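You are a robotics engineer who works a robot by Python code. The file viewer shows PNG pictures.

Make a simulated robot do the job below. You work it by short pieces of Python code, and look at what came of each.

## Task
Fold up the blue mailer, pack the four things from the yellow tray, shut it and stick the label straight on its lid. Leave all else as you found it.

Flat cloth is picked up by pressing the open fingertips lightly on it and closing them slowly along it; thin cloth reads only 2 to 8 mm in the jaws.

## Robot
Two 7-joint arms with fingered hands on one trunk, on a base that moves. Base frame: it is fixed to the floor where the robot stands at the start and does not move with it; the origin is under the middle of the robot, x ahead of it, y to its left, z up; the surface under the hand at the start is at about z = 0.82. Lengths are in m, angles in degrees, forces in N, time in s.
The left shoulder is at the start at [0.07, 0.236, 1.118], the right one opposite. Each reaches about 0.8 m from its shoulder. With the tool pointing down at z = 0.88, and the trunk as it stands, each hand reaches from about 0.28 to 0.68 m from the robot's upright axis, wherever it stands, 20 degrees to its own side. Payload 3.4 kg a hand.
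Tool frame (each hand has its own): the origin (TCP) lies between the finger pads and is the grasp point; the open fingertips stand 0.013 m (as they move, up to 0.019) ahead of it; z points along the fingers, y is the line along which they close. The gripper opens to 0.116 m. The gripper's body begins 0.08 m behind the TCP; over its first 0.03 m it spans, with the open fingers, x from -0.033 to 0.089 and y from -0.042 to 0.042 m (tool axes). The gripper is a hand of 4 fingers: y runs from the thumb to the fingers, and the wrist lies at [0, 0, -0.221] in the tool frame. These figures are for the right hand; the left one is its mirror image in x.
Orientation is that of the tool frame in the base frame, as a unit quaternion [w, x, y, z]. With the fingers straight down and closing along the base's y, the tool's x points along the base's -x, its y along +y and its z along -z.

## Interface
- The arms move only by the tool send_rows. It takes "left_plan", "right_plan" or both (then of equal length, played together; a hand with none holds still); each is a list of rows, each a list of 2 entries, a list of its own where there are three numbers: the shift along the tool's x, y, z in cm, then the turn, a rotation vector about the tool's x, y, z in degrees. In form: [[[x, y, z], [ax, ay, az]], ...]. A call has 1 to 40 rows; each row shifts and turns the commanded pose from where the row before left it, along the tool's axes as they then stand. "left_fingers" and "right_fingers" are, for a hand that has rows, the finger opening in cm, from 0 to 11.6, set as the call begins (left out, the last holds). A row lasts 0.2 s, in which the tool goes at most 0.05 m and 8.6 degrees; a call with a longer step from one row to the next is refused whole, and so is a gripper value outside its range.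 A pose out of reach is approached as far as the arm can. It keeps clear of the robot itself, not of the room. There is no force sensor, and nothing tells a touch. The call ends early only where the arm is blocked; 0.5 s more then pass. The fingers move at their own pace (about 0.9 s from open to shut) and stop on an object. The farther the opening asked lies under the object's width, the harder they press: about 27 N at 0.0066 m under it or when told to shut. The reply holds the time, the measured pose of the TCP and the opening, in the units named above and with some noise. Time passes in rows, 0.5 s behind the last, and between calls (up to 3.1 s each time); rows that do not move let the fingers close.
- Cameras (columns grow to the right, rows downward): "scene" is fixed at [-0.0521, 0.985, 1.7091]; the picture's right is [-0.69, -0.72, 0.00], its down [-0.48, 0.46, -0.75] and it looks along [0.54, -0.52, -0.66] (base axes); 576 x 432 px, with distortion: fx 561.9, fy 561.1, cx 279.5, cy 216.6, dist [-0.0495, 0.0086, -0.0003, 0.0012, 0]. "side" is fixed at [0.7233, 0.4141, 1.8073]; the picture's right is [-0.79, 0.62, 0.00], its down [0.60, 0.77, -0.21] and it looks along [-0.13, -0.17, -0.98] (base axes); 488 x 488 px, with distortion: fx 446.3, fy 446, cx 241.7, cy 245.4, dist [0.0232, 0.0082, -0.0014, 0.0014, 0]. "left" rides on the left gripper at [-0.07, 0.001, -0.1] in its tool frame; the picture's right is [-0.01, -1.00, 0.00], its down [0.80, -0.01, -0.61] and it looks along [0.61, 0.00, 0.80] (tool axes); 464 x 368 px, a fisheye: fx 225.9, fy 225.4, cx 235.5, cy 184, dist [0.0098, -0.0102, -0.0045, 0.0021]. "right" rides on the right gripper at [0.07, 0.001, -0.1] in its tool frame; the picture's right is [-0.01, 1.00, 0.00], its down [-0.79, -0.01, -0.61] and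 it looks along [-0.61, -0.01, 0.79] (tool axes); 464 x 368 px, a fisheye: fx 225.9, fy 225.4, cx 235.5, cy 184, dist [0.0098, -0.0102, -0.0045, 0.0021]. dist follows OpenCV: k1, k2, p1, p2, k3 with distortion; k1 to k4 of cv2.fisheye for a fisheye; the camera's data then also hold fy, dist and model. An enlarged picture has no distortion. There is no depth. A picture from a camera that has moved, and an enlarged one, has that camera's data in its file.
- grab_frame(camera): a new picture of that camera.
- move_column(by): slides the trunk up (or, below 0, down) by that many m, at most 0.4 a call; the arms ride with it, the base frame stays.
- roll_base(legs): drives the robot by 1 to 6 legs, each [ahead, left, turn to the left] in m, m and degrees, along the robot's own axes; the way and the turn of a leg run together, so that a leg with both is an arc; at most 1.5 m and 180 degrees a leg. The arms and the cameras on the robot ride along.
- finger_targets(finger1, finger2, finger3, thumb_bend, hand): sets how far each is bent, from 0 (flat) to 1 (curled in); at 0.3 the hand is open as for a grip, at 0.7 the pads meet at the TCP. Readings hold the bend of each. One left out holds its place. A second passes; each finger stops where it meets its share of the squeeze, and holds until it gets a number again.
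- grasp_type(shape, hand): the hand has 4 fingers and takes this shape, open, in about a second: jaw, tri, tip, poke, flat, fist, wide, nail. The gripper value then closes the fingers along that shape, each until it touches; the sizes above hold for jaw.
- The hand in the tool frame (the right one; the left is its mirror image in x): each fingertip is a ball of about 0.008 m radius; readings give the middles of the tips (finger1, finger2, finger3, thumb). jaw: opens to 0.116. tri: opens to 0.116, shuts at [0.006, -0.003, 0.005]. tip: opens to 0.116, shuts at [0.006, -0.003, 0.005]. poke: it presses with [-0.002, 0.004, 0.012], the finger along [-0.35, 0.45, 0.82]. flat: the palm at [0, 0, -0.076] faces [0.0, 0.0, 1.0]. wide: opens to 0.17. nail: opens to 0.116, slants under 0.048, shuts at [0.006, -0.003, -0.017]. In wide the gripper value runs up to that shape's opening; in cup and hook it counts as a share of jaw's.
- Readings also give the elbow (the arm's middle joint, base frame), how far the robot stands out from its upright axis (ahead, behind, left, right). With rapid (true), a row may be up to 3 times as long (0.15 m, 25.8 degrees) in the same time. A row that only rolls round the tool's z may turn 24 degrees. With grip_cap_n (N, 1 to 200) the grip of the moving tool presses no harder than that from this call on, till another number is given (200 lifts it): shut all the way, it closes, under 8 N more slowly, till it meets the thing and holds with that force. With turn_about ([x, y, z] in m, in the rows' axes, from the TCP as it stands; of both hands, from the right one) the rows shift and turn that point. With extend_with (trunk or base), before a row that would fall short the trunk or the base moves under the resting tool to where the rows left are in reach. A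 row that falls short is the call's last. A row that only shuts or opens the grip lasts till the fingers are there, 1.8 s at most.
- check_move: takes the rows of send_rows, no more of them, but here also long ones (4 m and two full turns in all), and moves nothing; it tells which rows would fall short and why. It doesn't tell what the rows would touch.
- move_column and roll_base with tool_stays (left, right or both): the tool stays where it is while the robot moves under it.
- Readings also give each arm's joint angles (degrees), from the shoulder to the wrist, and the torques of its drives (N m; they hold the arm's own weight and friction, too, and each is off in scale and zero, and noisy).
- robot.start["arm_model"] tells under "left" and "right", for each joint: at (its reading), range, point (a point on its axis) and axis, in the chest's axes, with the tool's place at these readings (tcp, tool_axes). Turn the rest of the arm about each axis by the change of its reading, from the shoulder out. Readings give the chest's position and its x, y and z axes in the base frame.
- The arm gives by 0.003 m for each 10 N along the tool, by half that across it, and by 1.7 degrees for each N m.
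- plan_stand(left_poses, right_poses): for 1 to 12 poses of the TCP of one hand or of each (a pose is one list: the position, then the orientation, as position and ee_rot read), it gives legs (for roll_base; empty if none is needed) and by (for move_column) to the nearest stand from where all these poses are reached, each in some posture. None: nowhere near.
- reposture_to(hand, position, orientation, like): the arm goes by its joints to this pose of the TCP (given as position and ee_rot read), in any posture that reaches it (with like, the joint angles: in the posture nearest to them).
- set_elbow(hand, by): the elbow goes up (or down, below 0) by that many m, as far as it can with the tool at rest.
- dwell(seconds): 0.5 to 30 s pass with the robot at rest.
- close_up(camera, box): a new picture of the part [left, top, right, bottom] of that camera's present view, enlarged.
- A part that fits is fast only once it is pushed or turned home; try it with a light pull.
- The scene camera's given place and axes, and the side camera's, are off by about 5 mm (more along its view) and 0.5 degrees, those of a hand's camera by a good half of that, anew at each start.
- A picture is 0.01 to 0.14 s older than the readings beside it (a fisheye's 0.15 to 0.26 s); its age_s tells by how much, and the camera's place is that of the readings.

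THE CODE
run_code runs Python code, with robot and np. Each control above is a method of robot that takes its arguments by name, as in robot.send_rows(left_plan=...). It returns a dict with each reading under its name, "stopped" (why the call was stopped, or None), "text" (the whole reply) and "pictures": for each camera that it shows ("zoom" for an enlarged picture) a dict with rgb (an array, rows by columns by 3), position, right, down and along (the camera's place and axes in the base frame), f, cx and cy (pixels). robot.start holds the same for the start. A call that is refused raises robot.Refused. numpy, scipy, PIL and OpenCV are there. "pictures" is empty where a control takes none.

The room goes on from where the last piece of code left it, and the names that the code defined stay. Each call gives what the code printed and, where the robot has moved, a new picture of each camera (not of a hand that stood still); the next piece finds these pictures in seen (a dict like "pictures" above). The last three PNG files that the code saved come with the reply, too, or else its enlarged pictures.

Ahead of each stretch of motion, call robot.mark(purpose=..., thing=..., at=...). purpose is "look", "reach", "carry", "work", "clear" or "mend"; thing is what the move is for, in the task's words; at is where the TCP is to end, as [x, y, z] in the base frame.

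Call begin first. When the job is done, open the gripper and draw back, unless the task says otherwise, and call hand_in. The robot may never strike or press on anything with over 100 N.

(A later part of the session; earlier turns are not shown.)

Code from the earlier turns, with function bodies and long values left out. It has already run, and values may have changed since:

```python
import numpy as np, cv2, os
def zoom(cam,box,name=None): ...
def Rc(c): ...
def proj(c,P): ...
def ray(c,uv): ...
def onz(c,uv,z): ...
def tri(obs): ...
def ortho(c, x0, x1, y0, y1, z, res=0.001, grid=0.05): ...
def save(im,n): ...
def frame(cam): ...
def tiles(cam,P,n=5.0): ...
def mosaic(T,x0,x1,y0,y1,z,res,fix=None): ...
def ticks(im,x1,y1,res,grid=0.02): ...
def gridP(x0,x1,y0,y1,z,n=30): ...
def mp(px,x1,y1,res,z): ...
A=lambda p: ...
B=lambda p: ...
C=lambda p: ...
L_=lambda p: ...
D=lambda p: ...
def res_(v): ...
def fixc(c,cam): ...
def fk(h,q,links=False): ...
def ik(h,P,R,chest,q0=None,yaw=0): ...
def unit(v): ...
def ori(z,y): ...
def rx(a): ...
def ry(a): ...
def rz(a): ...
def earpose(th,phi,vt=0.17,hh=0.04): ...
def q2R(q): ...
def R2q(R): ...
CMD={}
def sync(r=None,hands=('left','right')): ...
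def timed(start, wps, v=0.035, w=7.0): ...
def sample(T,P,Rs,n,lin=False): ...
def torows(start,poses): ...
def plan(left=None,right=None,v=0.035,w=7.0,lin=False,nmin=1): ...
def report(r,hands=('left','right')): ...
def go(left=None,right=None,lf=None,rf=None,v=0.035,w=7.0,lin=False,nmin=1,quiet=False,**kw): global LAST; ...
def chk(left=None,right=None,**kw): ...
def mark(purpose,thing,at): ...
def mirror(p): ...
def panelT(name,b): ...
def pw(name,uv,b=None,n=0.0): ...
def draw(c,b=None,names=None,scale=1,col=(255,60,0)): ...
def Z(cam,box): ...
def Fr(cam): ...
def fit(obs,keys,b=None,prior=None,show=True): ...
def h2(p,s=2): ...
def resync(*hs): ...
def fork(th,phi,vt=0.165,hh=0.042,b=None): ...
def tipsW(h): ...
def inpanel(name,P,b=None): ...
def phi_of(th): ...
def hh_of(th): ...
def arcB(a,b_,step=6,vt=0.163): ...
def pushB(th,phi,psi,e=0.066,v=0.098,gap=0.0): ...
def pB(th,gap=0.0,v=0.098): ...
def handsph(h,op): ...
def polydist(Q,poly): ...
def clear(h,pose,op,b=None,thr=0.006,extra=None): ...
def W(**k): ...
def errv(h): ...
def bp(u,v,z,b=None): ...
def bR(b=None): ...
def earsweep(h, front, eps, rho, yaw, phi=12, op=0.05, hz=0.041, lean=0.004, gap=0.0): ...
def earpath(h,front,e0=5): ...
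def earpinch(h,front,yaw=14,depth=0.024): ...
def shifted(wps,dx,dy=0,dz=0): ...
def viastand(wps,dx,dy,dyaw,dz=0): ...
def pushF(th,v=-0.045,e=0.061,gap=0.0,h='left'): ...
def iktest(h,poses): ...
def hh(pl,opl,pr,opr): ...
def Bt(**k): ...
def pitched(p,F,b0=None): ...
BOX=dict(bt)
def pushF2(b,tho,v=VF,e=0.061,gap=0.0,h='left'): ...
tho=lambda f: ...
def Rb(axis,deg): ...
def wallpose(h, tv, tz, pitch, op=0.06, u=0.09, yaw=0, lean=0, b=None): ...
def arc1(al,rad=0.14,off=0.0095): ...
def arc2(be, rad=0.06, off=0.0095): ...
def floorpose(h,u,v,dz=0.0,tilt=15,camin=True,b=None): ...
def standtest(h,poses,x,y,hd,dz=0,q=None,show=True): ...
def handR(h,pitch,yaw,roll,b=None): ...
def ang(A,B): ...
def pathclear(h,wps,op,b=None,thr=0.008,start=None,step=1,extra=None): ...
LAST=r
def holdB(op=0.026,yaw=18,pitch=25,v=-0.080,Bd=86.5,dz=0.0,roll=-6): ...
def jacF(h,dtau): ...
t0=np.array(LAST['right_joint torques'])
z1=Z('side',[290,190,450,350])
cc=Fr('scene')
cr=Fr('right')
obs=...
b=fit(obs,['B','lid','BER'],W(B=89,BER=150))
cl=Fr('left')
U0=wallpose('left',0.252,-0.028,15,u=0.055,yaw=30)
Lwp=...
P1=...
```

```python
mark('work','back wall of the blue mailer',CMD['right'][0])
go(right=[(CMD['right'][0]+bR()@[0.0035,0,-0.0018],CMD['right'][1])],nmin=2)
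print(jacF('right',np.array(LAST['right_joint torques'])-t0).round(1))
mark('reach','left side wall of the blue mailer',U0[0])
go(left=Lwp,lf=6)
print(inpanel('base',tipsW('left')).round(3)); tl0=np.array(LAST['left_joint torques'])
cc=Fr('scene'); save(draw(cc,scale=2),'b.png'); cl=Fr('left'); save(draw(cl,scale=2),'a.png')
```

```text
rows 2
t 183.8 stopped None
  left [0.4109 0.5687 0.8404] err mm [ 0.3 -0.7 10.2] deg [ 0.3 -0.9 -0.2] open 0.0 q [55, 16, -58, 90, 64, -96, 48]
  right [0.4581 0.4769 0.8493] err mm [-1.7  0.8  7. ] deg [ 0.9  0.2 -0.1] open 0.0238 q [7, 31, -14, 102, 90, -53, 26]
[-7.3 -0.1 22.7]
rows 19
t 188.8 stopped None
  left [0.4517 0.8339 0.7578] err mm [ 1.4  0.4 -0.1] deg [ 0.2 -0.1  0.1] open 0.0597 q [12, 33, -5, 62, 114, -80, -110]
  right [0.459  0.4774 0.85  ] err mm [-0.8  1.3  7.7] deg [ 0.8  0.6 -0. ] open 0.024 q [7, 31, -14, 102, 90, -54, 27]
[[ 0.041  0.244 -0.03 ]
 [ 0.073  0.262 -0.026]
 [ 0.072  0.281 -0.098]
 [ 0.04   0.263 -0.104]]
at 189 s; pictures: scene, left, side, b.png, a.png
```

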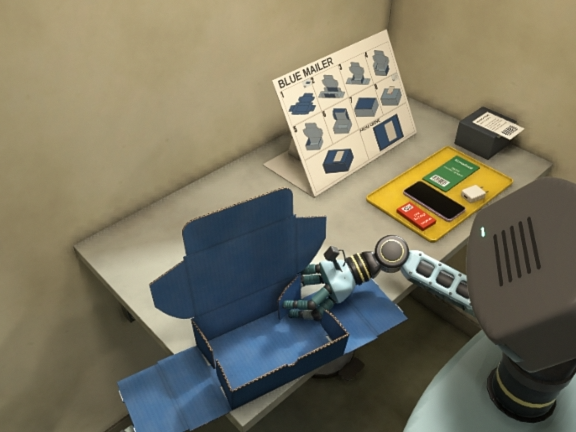

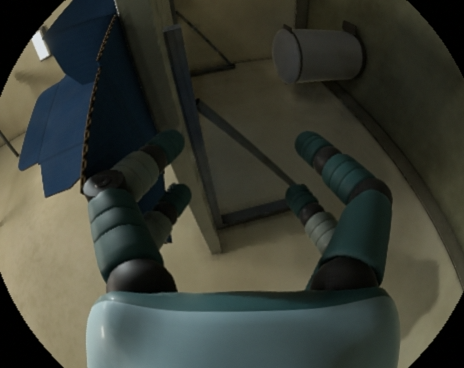

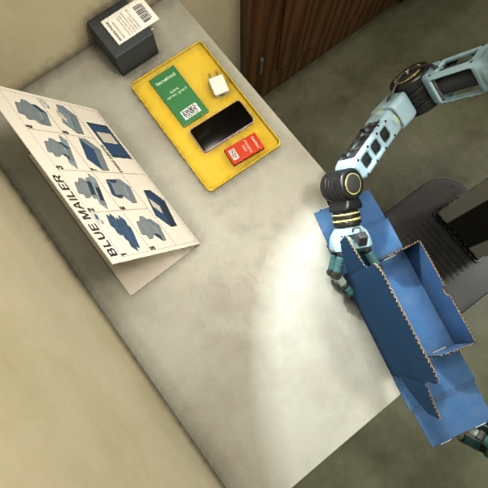

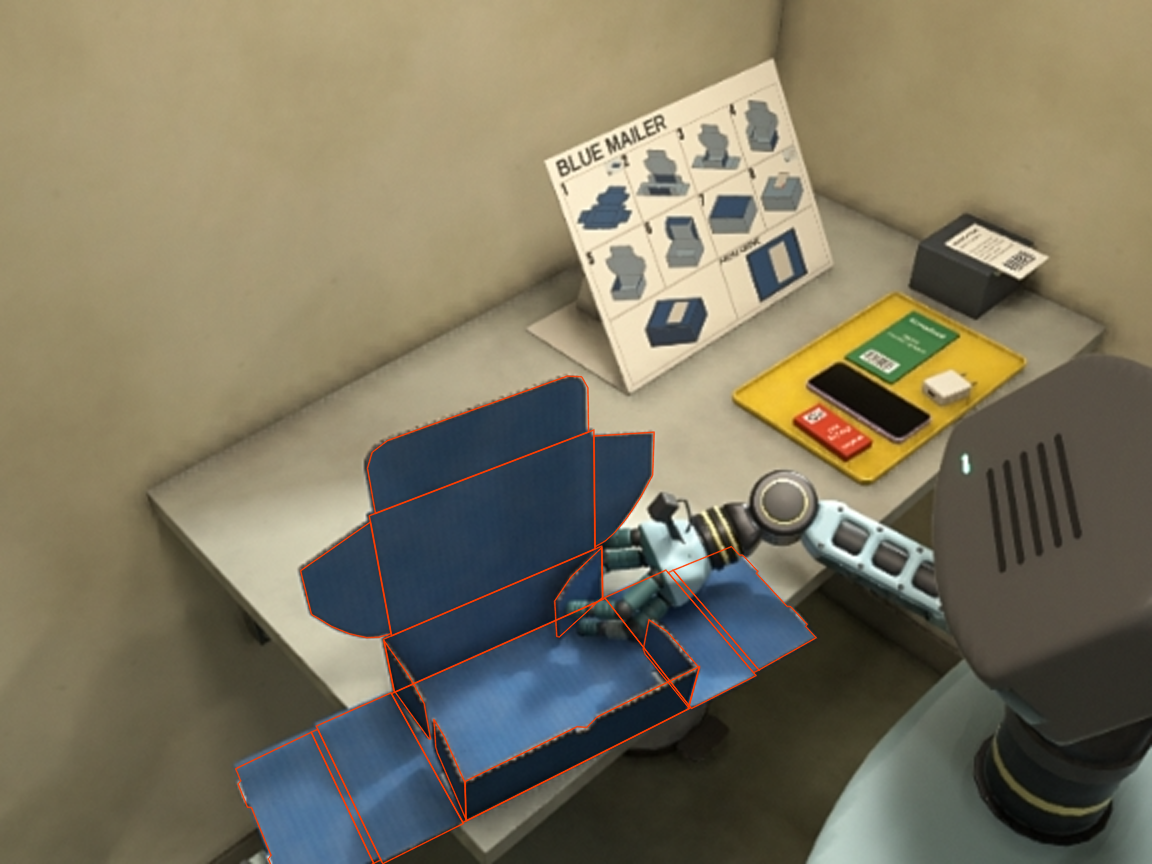

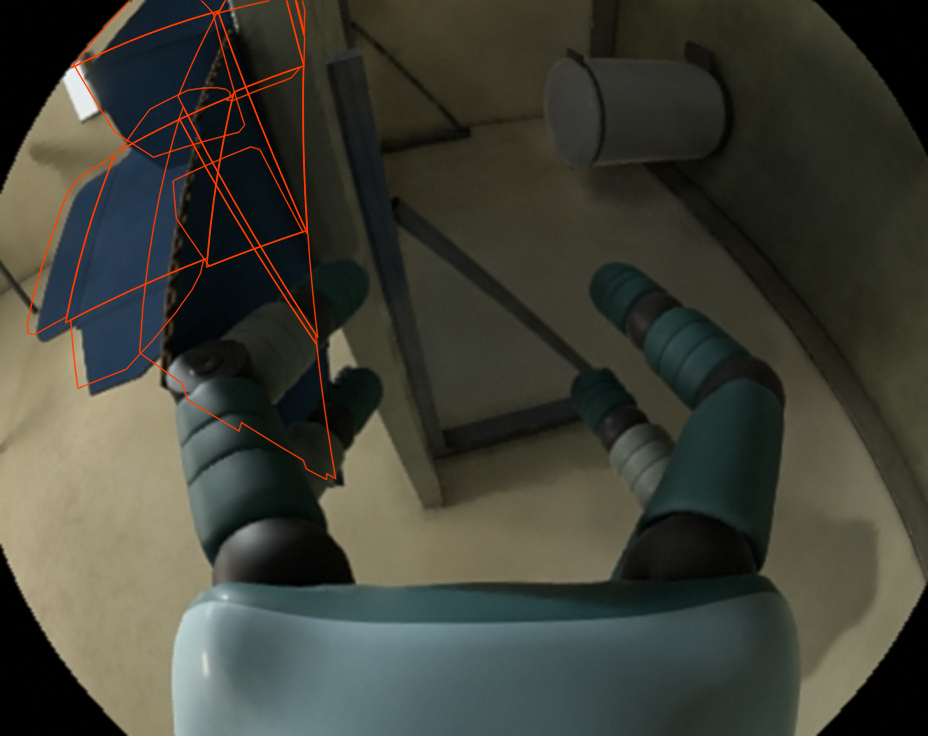

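```python
mark('work','left side wall of the blue mailer',P1[2][0])
go(left=P1[:3],v=0.016)
print(jacF('right',np.array(LAST['right_joint torques'])-t0).round(1))
cc=Fr('scene'); z3=Z('scene',[100,270,310,428]); save(draw(z3,W(OL=36),scale=2),'b.png'); z2=Z('side',[348,310,488,450]); save(draw(z2,W(OL=36),scale=2),'a.png')
```

```text
rows 7
t 191.3 stopped None
  left [0.4593 0.8241 0.8602] err mm [ 1.6  0.8 -0.7] deg [-0.3  0.1 -0.1] open 0.0598 q [18, 45, -9, 83, 108, -81, -89]
  right [0.459  0.4775 0.85  ] err mm [-0.8  1.4  7.7] deg [ 0.8  0.5 -0.1] open 0.024 q [7, 31, -14, 103, 90, -54, 27]
[-6.4 -0.6 23.3]
at 191 s; pictures: scene, left, side, b.png, a.png
```

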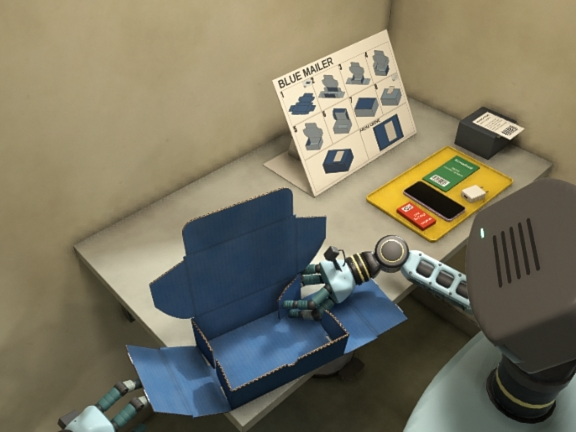

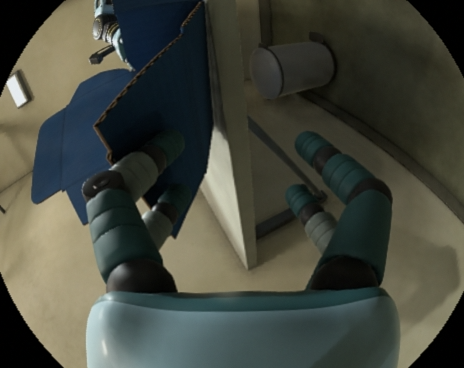

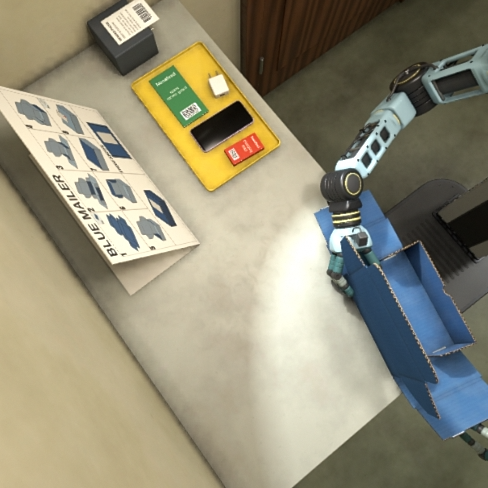

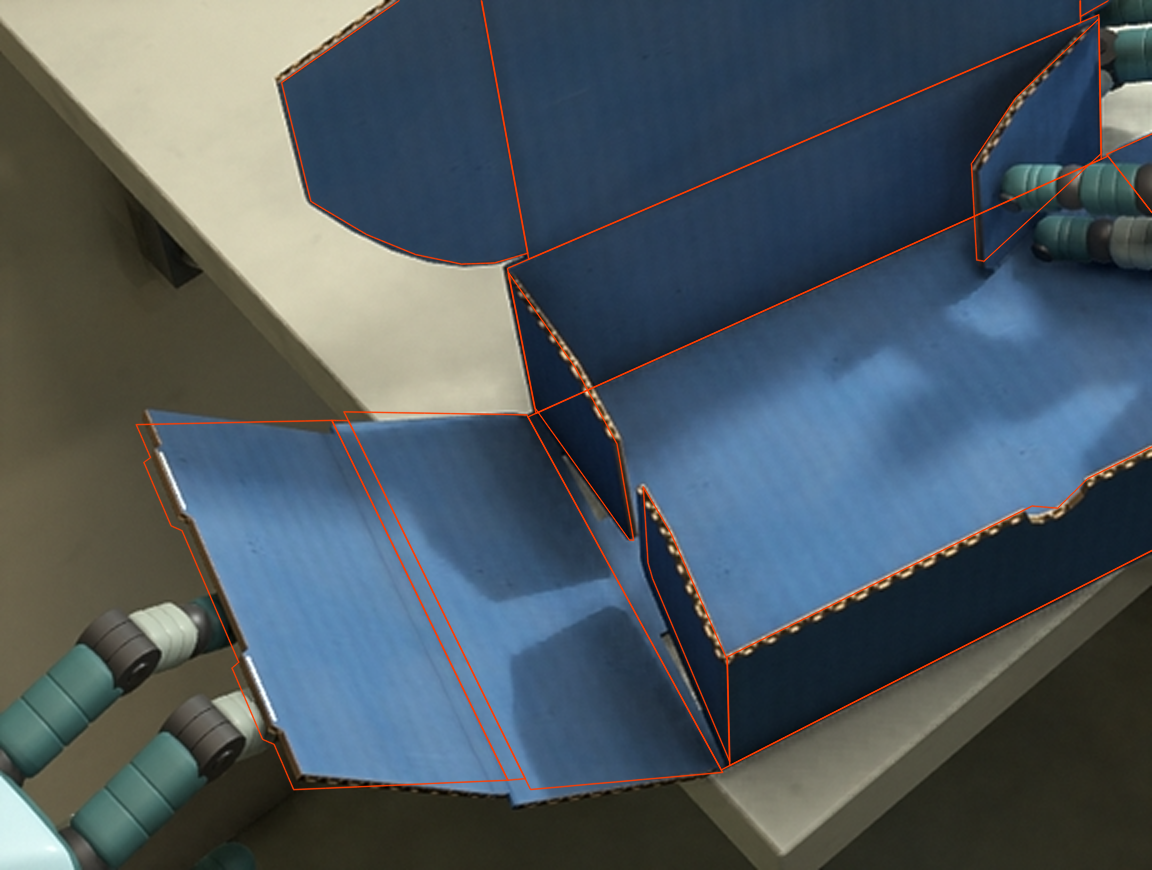

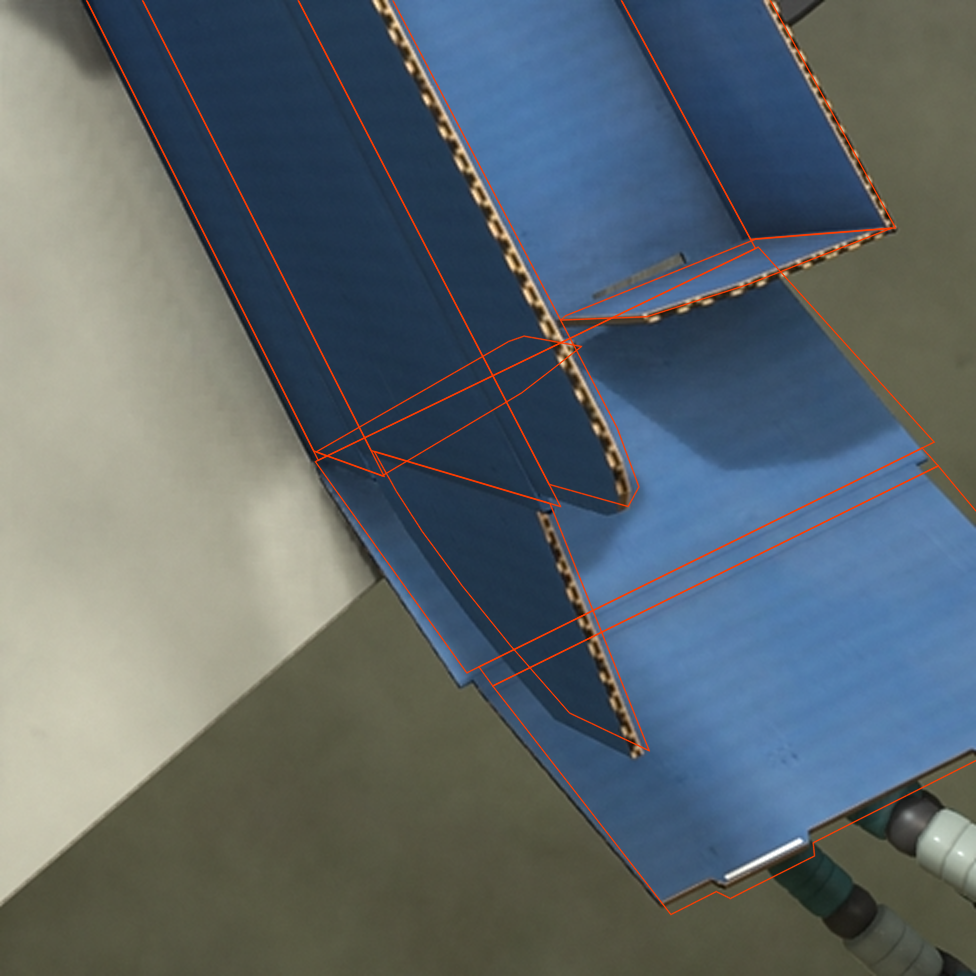

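```python
mark('work','left side wall of the blue mailer',CMD['left'][0])
print(LAST['left_bend'],LAST['left_fingertips'])
r=robot.finger_targets(finger1=0.365,finger2=0.365,finger3=0.67,thumb_bend=0.67,hand='left'); LAST=r
print(r['left_bend'],r['left_fingertips'],r['left_opening'],errv('left').round(1)); print(inpanel('base',tipsW('left')).round(3))
z3=Z('scene',[60,270,270,428]); save(draw(z3,W(OL=40,SL=8,IL=8),scale=2),'b.png')
```

```text
[0.49, 0.5, 0.5, 0.49] [[-0.0185, 0.0384, 0.0045], [0.0195, 0.0377, 0.0054], [0.0185, -0.0373, 0.0054], [-0.0187, -0.0379, 0.0052]]
[0.39, 0.36, 0.67, 0.66] [[-0.019, 0.0519, 0.007], [0.0188, 0.0571, 0.0049], [0.019, -0.0126, 0.0052], [-0.0195, -0.0131, 0.005]] 0.0505 [ 1.4  1.4 -1. ]
[[0.048 0.223 0.078]
 [0.082 0.235 0.09 ]
 [0.083 0.267 0.028]
 [0.047 0.255 0.021]]
at 193 s; pictures: scene, left, side, b.png
```

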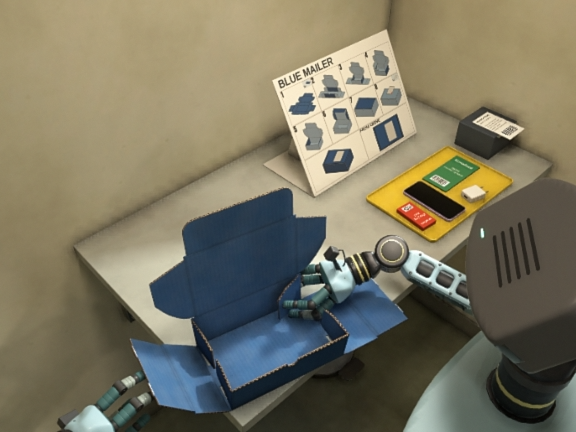

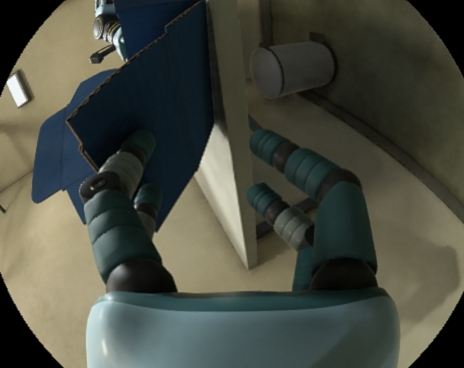

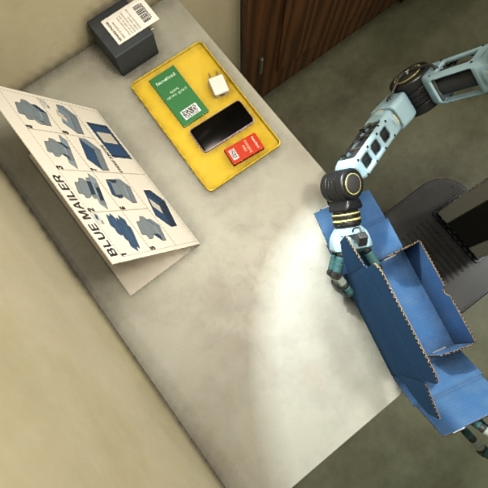

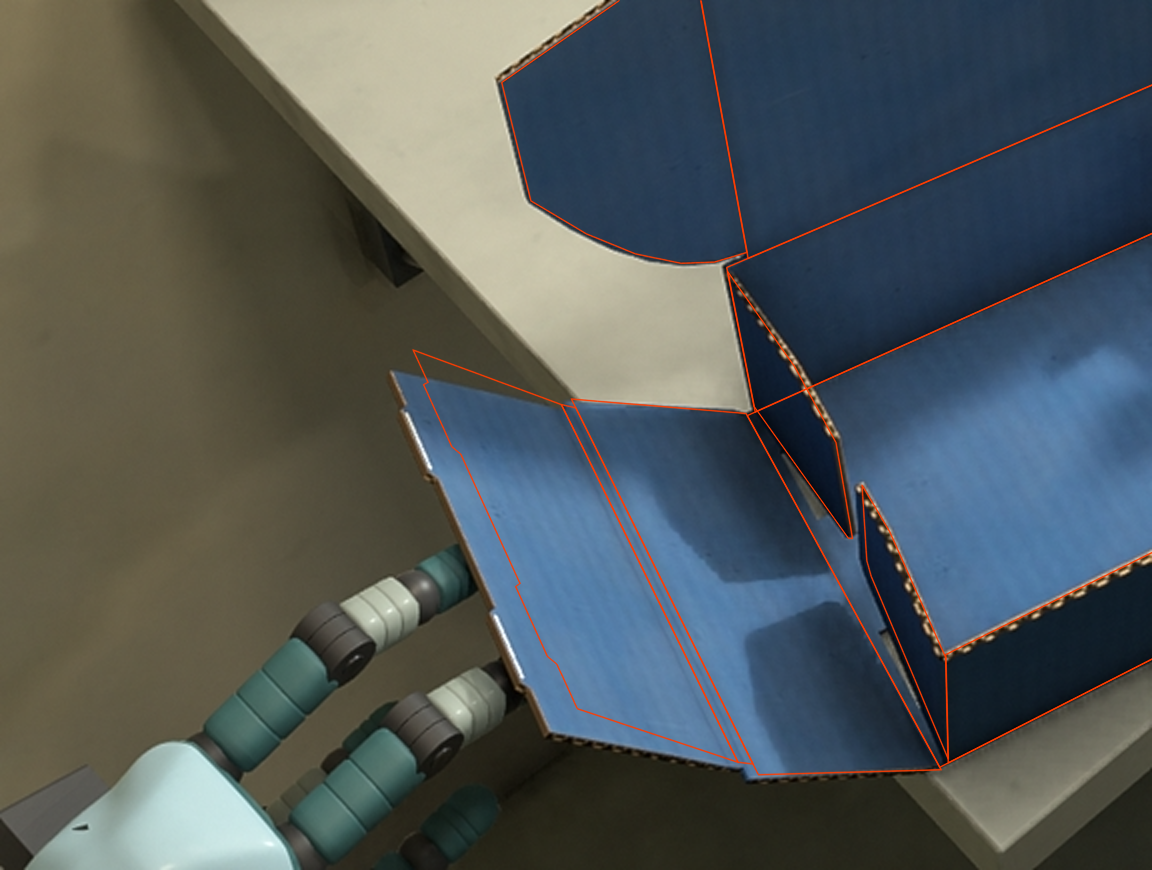

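```python
YI,YO=0.0565,0.0128
def wp_in(h,tv,tz,pitch,u=0.0765,yaw=0,b=None): return wallpose(h,tv,tz,pitch,op=2*(YI-0.008),u=u,yaw=yaw,b=b)
def wp_out(h,tv,tz,pitch,u=0.0765,yaw=0,b=None): return wallpose(h,tv,tz,pitch,op=2*(-YO-0.008),u=u,yaw=yaw,b=b)
P1b=[wp_in('left',*arc1(a,0.137),p,yaw=yw,u=u) for a,p,yw,u in[(52,39,15,0.068),(66,50,8,0.072),(80,59,3,0.075),(91,64,0,0.0765)]]
P2=[wp_in('left',*arc2(be,rad),p) for be,rad,p in[(22,0.058,65),(48,0.055,63)]]
def outer(p,b=None): return inpanel('base',p[0]+p[1]@[0,-YO,0.005],b).round(3)
print([outer(p) for p in P1b+P2])
r=chk(left=P1b+P2)
mark('work','left side wall of the blue mailer',P2[-1][0])
go(left=P1b+P2,v=0.018)
print(LAST['left_fingertips'],jacF('right',np.array(LAST['right_joint torques'])-t0).round(1))
z3=Z('scene',[130,250,340,408]); save(draw(z3,W(OL=90,SL=24,IL=24),scale=2),'b.png'); cl=Fr('left'); save(draw(cl,W(OL=90,SL=24,IL=24),scale=2),'a.png')
```

```text
[array([0.068, 0.254, 0.048]), array([0.072, 0.236, 0.077]), array([0.075, 0.211, 0.098]), array([0.076, 0.188, 0.107]), array([0.076, 0.167, 0.109]), array([0.077, 0.143, 0.093])]
8 every row is in reach
left fingertips at the last pose, as now bent (base frame): [[0.413, 0.656, 0.941], [0.449, 0.643, 0.946], [0.464, 0.704, 0.914], [0.427, 0.713, 0.914]]
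rows 10
t 195.4 stopped None
  left [0.4437 0.6988 0.925 ] err mm [ 1.4 -0.5 -0. ] deg [-0.1  0.  -0. ] open 0.0565 q [56, 35, -42, 92, 85, -101, -56]
  right [0.4592 0.4775 0.85  ] err mm [-0.6  1.4  7.7] deg [1.  0.6 0.1] open 0.024 q [7, 31, -14, 102, 90, -54, 27]
[[-0.0191, 0.0592, 0.0043], [0.0189, 0.0591, 0.0053], [0.019, -0.0126, 0.0052], [-0.0195, -0.0131, 0.005]] [-8.2 -2.  24.6]
at 195 s; pictures: scene, left, side, b.png, a.png
```

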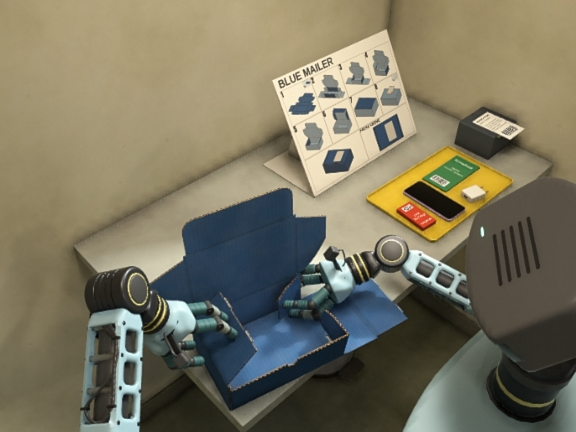

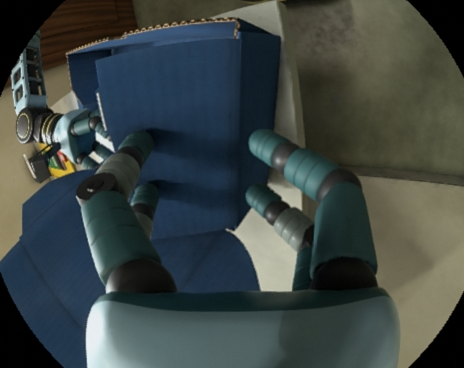

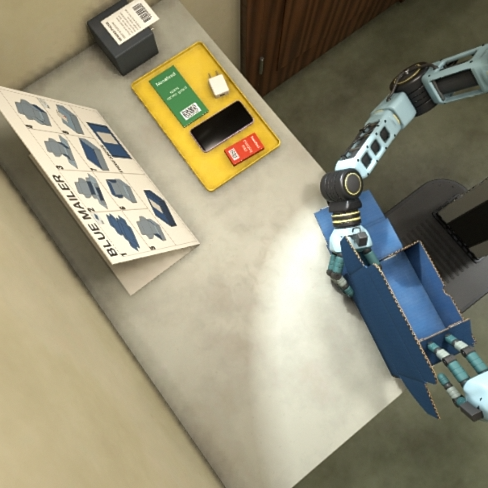

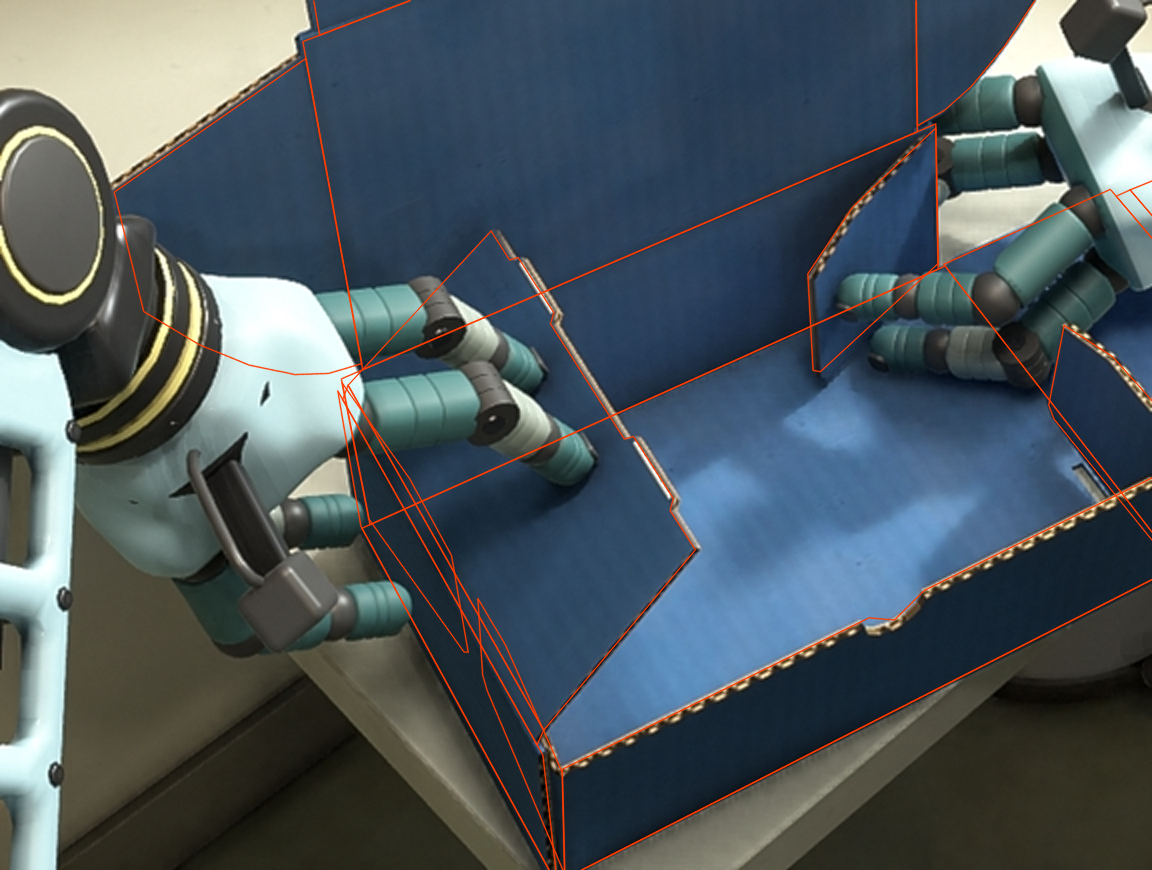

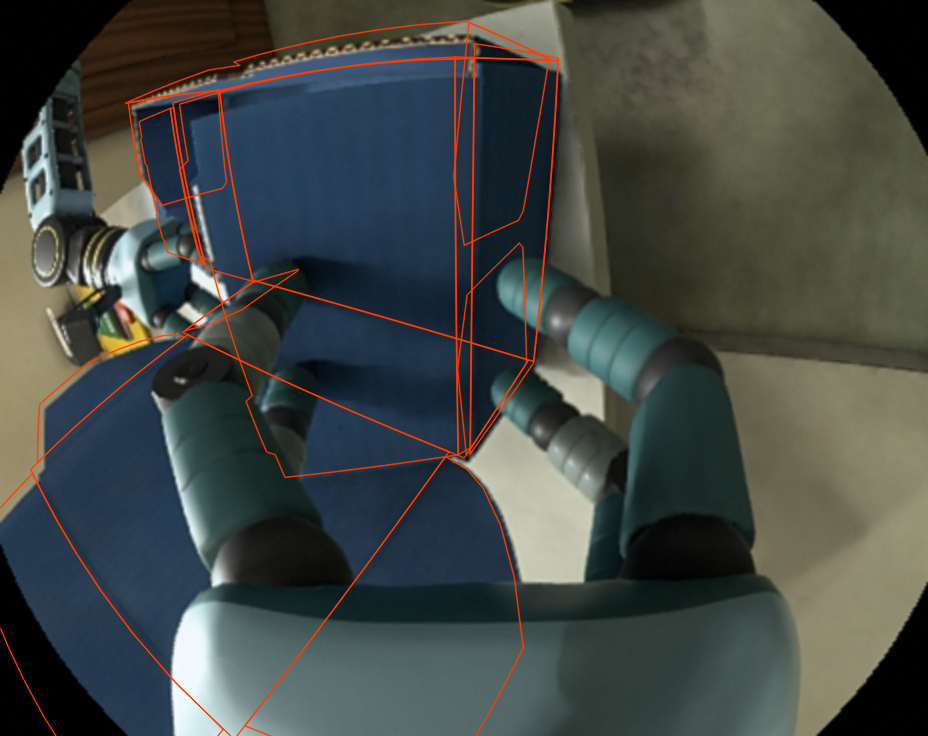

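```python
YI=0.059
def drawtips(im,c,scale=2,hands=('left','right')):
    for h in hands:
        for t in tipsW(h):
            uv=(proj(c,t)+0.5)*scale-0.5; rr=0.0085*c['f']*scale/np.linalg.norm(t-c['position'])
            if np.abs(uv).max()<5000: cv2.circle(im,tuple(np.round(uv).astype(int)),int(round(rr)),(255,255,0),1,cv2.LINE_AA)
    return im
b=W(OL=90,SL=24,IL=24)
z2=Z('side',[388,300,488,400]); z3=Z('scene',[170,300,290,390])
save(drawtips(draw(z2,b,['OL','IL','F','base'],scale=2),z2),'a.png'); save(drawtips(draw(z3,b,['OL','IL','F','base'],scale=2),z3),'b.png')
```

```text
at 195 s; pictures: a.png, b.png
```

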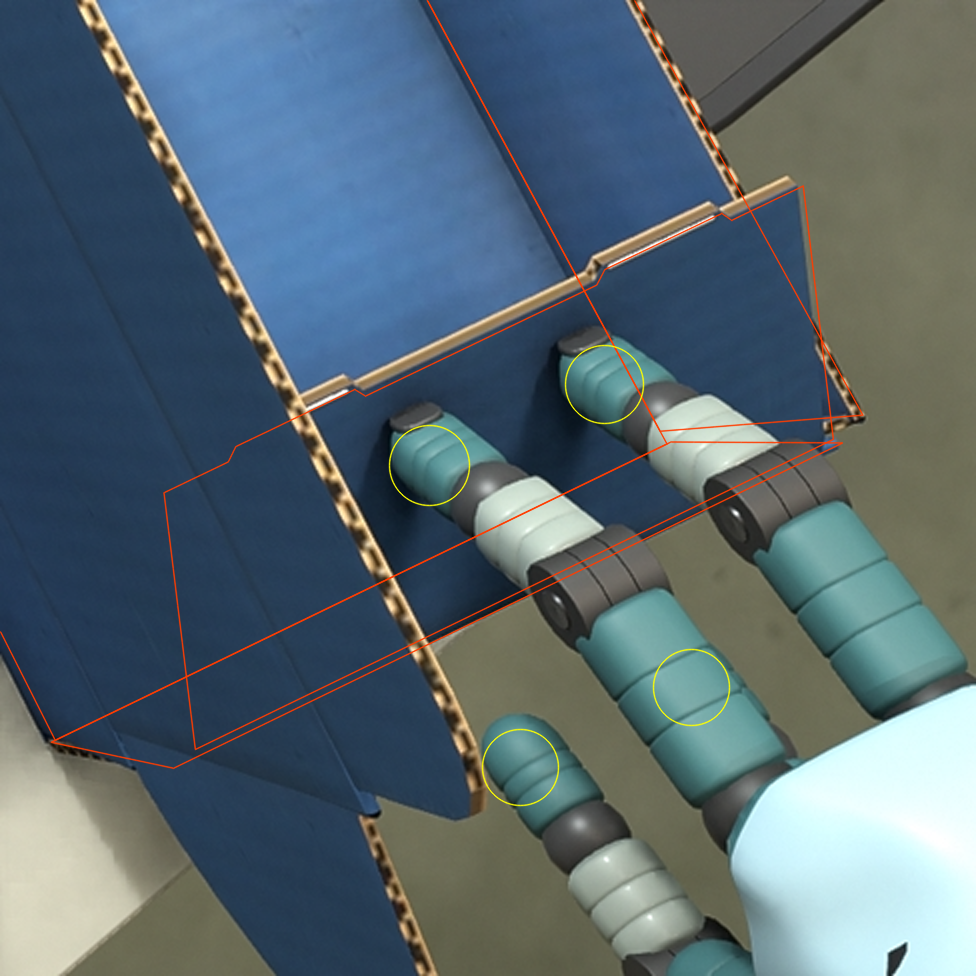

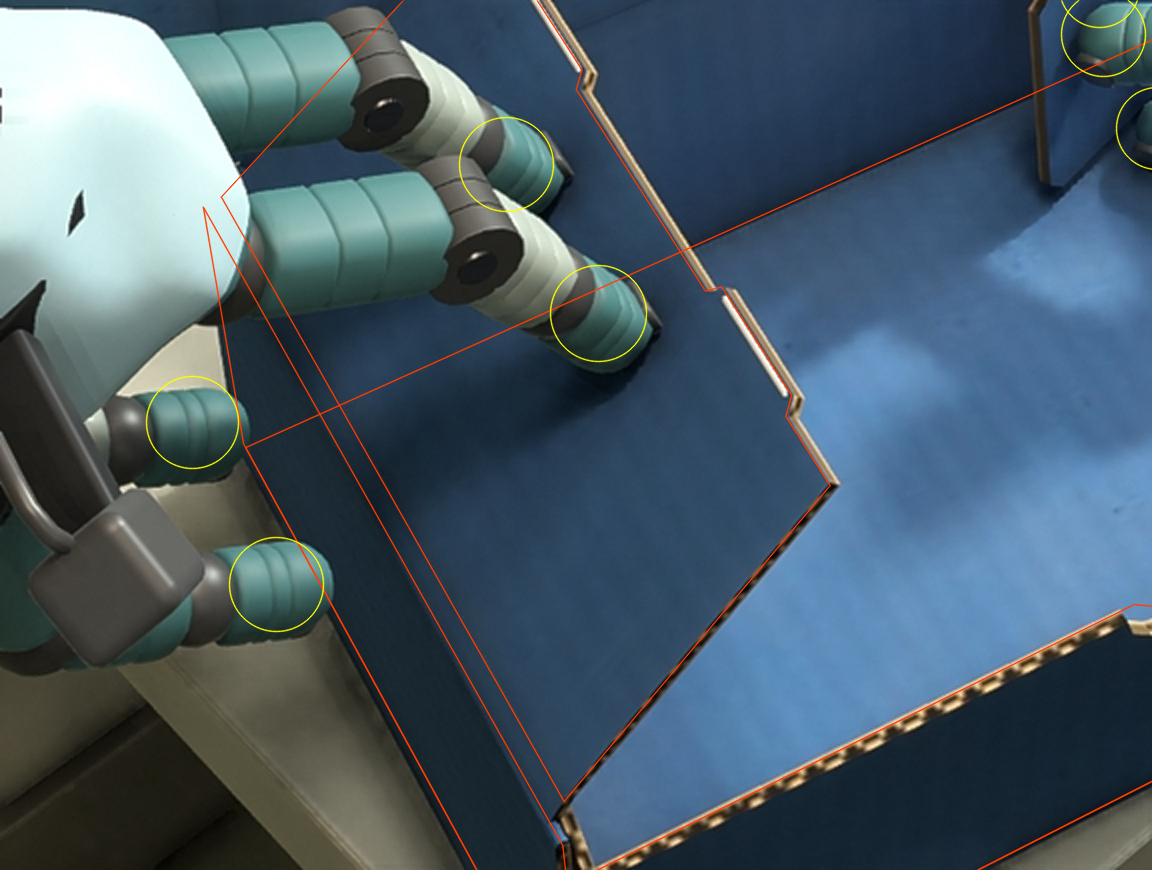

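```python
P3=[wp_out('left',0.1335,0.077,62),wp_out('left',0.130,0.061,66),wp_out('left',0.1292,0.050,78),wp_out('left',0.129,0.040,90)]
def inner(p,b=None): return inpanel('base',p[0]+p[1]@[0,YI,0.005],b).round(3)
print([inner(p) for p in P3])
mark('work','left inner wall of the blue mailer',P3[-1][0])
go(left=P3,v=0.009,w=5)
print(LAST['left_fingertips'],inpanel('base',tipsW('left')).round(3),jacF('right',np.array(LAST['right_joint torques'])-t0).round(1))
b=W(OL=90,SL=65,IL=65)
z3=Z('scene',[150,280,310,400]); save(draw(z3,b,['OL','SL','IL','F','base'],scale=2),'b.png'); cl=Fr('left'); save(draw(cl,b,['OL','SL','IL','F','base'],scale=2),'a.png')
```

```text
[array([0.077, 0.07 , 0.111]), array([0.077, 0.064, 0.09 ]), array([0.076, 0.059, 0.065]), array([0.077, 0.057, 0.04 ])]
rows 9
t 197.9 stopped None
  left [0.4409 0.6828 0.8676] err mm [2.8 0.5 1.1] deg [-0.2  0.   0. ] open 0.0535 q [65, 27, -64, 93, 68, -104, -45]
  right [0.4591 0.4775 0.85  ] err mm [-0.7  1.4  7.7] deg [1.  0.6 0.1] open 0.024 q [7, 31, -14, 102, 90, -54, 27]
[[-0.0188, 0.0569, 0.0044], [0.0192, 0.057, 0.0061], [0.0192, -0.0118, 0.0048], [-0.0198, -0.0118, 0.0053]] [[0.06  0.06  0.042]
 [0.098 0.06  0.04 ]
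 [0.098 0.129 0.041]
 [0.059 0.129 0.041]] [-4.9  1.5 23.2]
at 198 s; pictures: scene, left, side, b.png, a.png
```

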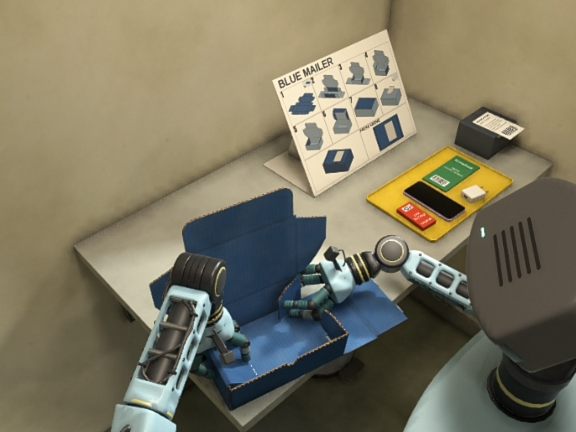

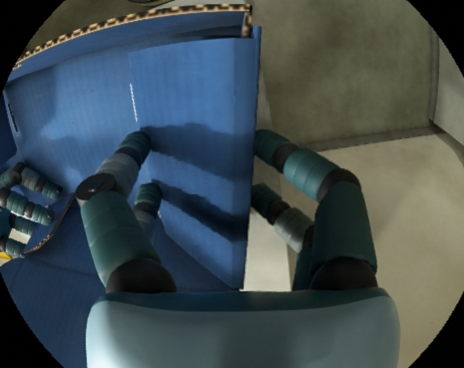

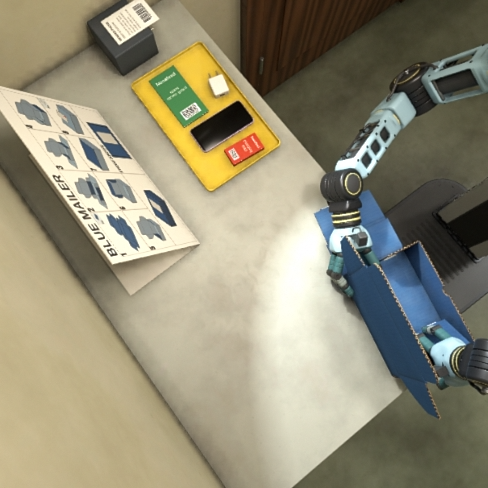

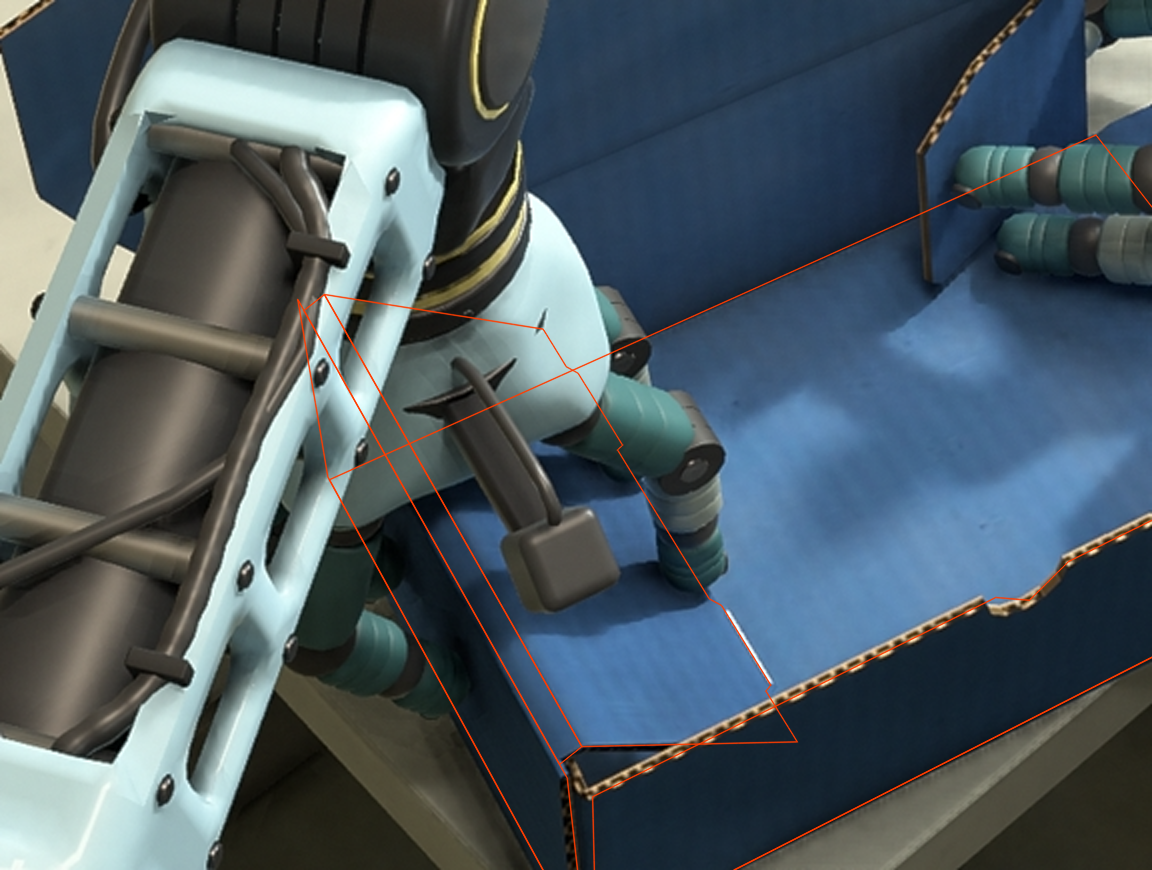

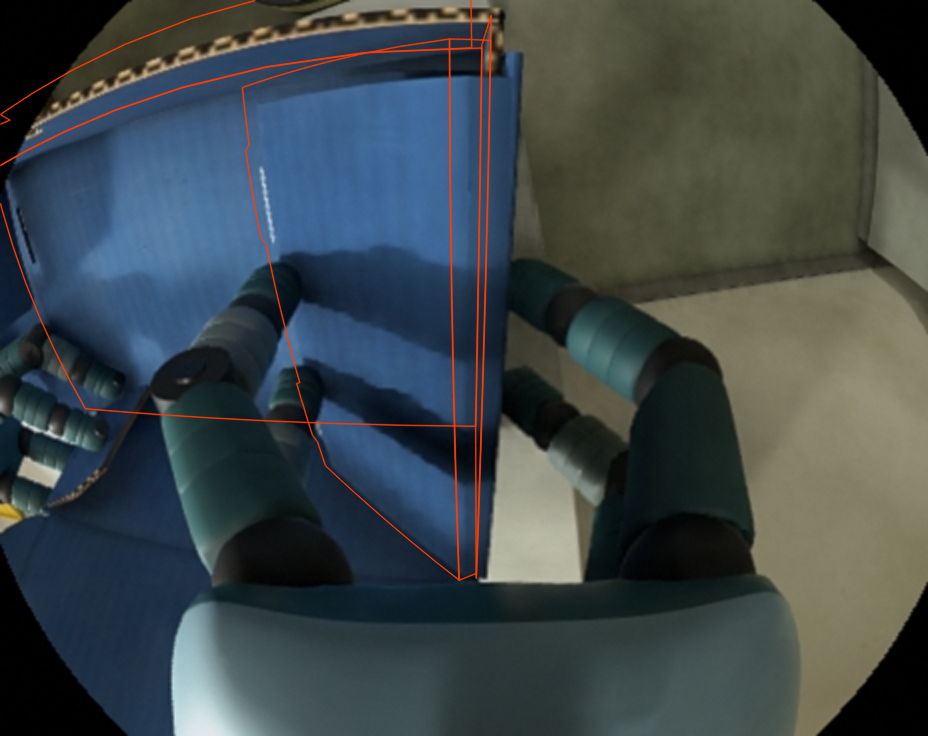

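```python
tl0=np.array(LAST['left_joint torques'])
mark('work','left inner wall of the blue mailer',CMD['left'][0])
r=robot.finger_targets(finger1=0.72,finger2=0.72,hand='left'); LAST=r
print(r['text'])
print(inpanel('base',tipsW('left')).round(4),jacF('left',np.array(LAST['left_joint torques'])-tl0).round(1))
b=W(OL=90,SL=90,IL=90)
cr=Fr('right'); zr=Z('right',[70,0,230,120]); save(draw(zr,b,['OL','SL','IL','F','base'],scale=2),'b.png'); cl=Fr('left'); save(draw(cl,b,['OL','SL','IL','F','base'],scale=2),'a.png')
z2=Z('side',[388,290,488,390]); save(draw(z2,b,['OL','IL','F','base'],scale=2),'c.png')
```

```text
time_s: 199.1
left_position: [0.4414, 0.6833, 0.8679]
left_ee_rot: [0.0, 0.993, -0.121, -0.001]
left_opening: 0.0394
left_shape: fingers
left_bend: [0.45, 0.55, 0.68, 0.7]
left_fingertips: [[-0.0188, 0.0435, 0.0059], [0.0185, 0.0287, 0.0068], [0.0187, -0.0105, 0.0046], [-0.0192, -0.0102, 0.0057]]
left_joint angles: [64.7, 27.4, -63.6, 93.1, 67.8, -104.3, -44.9]
left_joint torques: [12.1, -2.5, 4.4, 3.08, 0.66, 0.61, 0.12]
left_elbow: [0.2633, 0.9238, 1.0224]
right_position: [0.4592, 0.4775, 0.85]
right_ee_rot: [-0.296, 0.685, 0.434, 0.504]
right_opening: 0.0238
right_shape: jaw
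right_bend: [0.61, 0.62, 0.62, 0.62]
right_fingertips: [[0.0194, 0.0207, 0.0048], [-0.0193, 0.0191, 0.0053], [-0.0188, -0.02, 0.0046], [0.019, -0.0201, 0.0051]]
right_joint angles: [6.8, 31.2, -13.5, 102.5, 90.1, -53.5, 26.9]
right_joint torques: [-0.92, 7.36, -2.19, -4.32, -3.47, -1.32, -0.49]
right_elbow: [0.0693, 0.2162, 0.8874]
trunk travel left (down, up): [-0.628, 0.312]
robot x, y, heading: [-0.0455, 0.5915, -1.1]
stands out: [0.551, 0.263, 0.413, 0.443]
chest position: [-0.0483, 0.5919, 1.1219]
chest axes: [[0.9997, -0.0227, 0.0012], [0.0227, 0.9997, -0.0004], [-0.0012, 0.0005, 1.0]]
[[0.0605 0.0745 0.0405]
 [0.0978 0.0892 0.0396]
 [0.0981 0.1284 0.0418]
 [0.0602 0.1282 0.0407]] [ 0.8  2.5 -0.8]
at 199 s; pictures: scene, left, side, b.png, a.png, c.png
```

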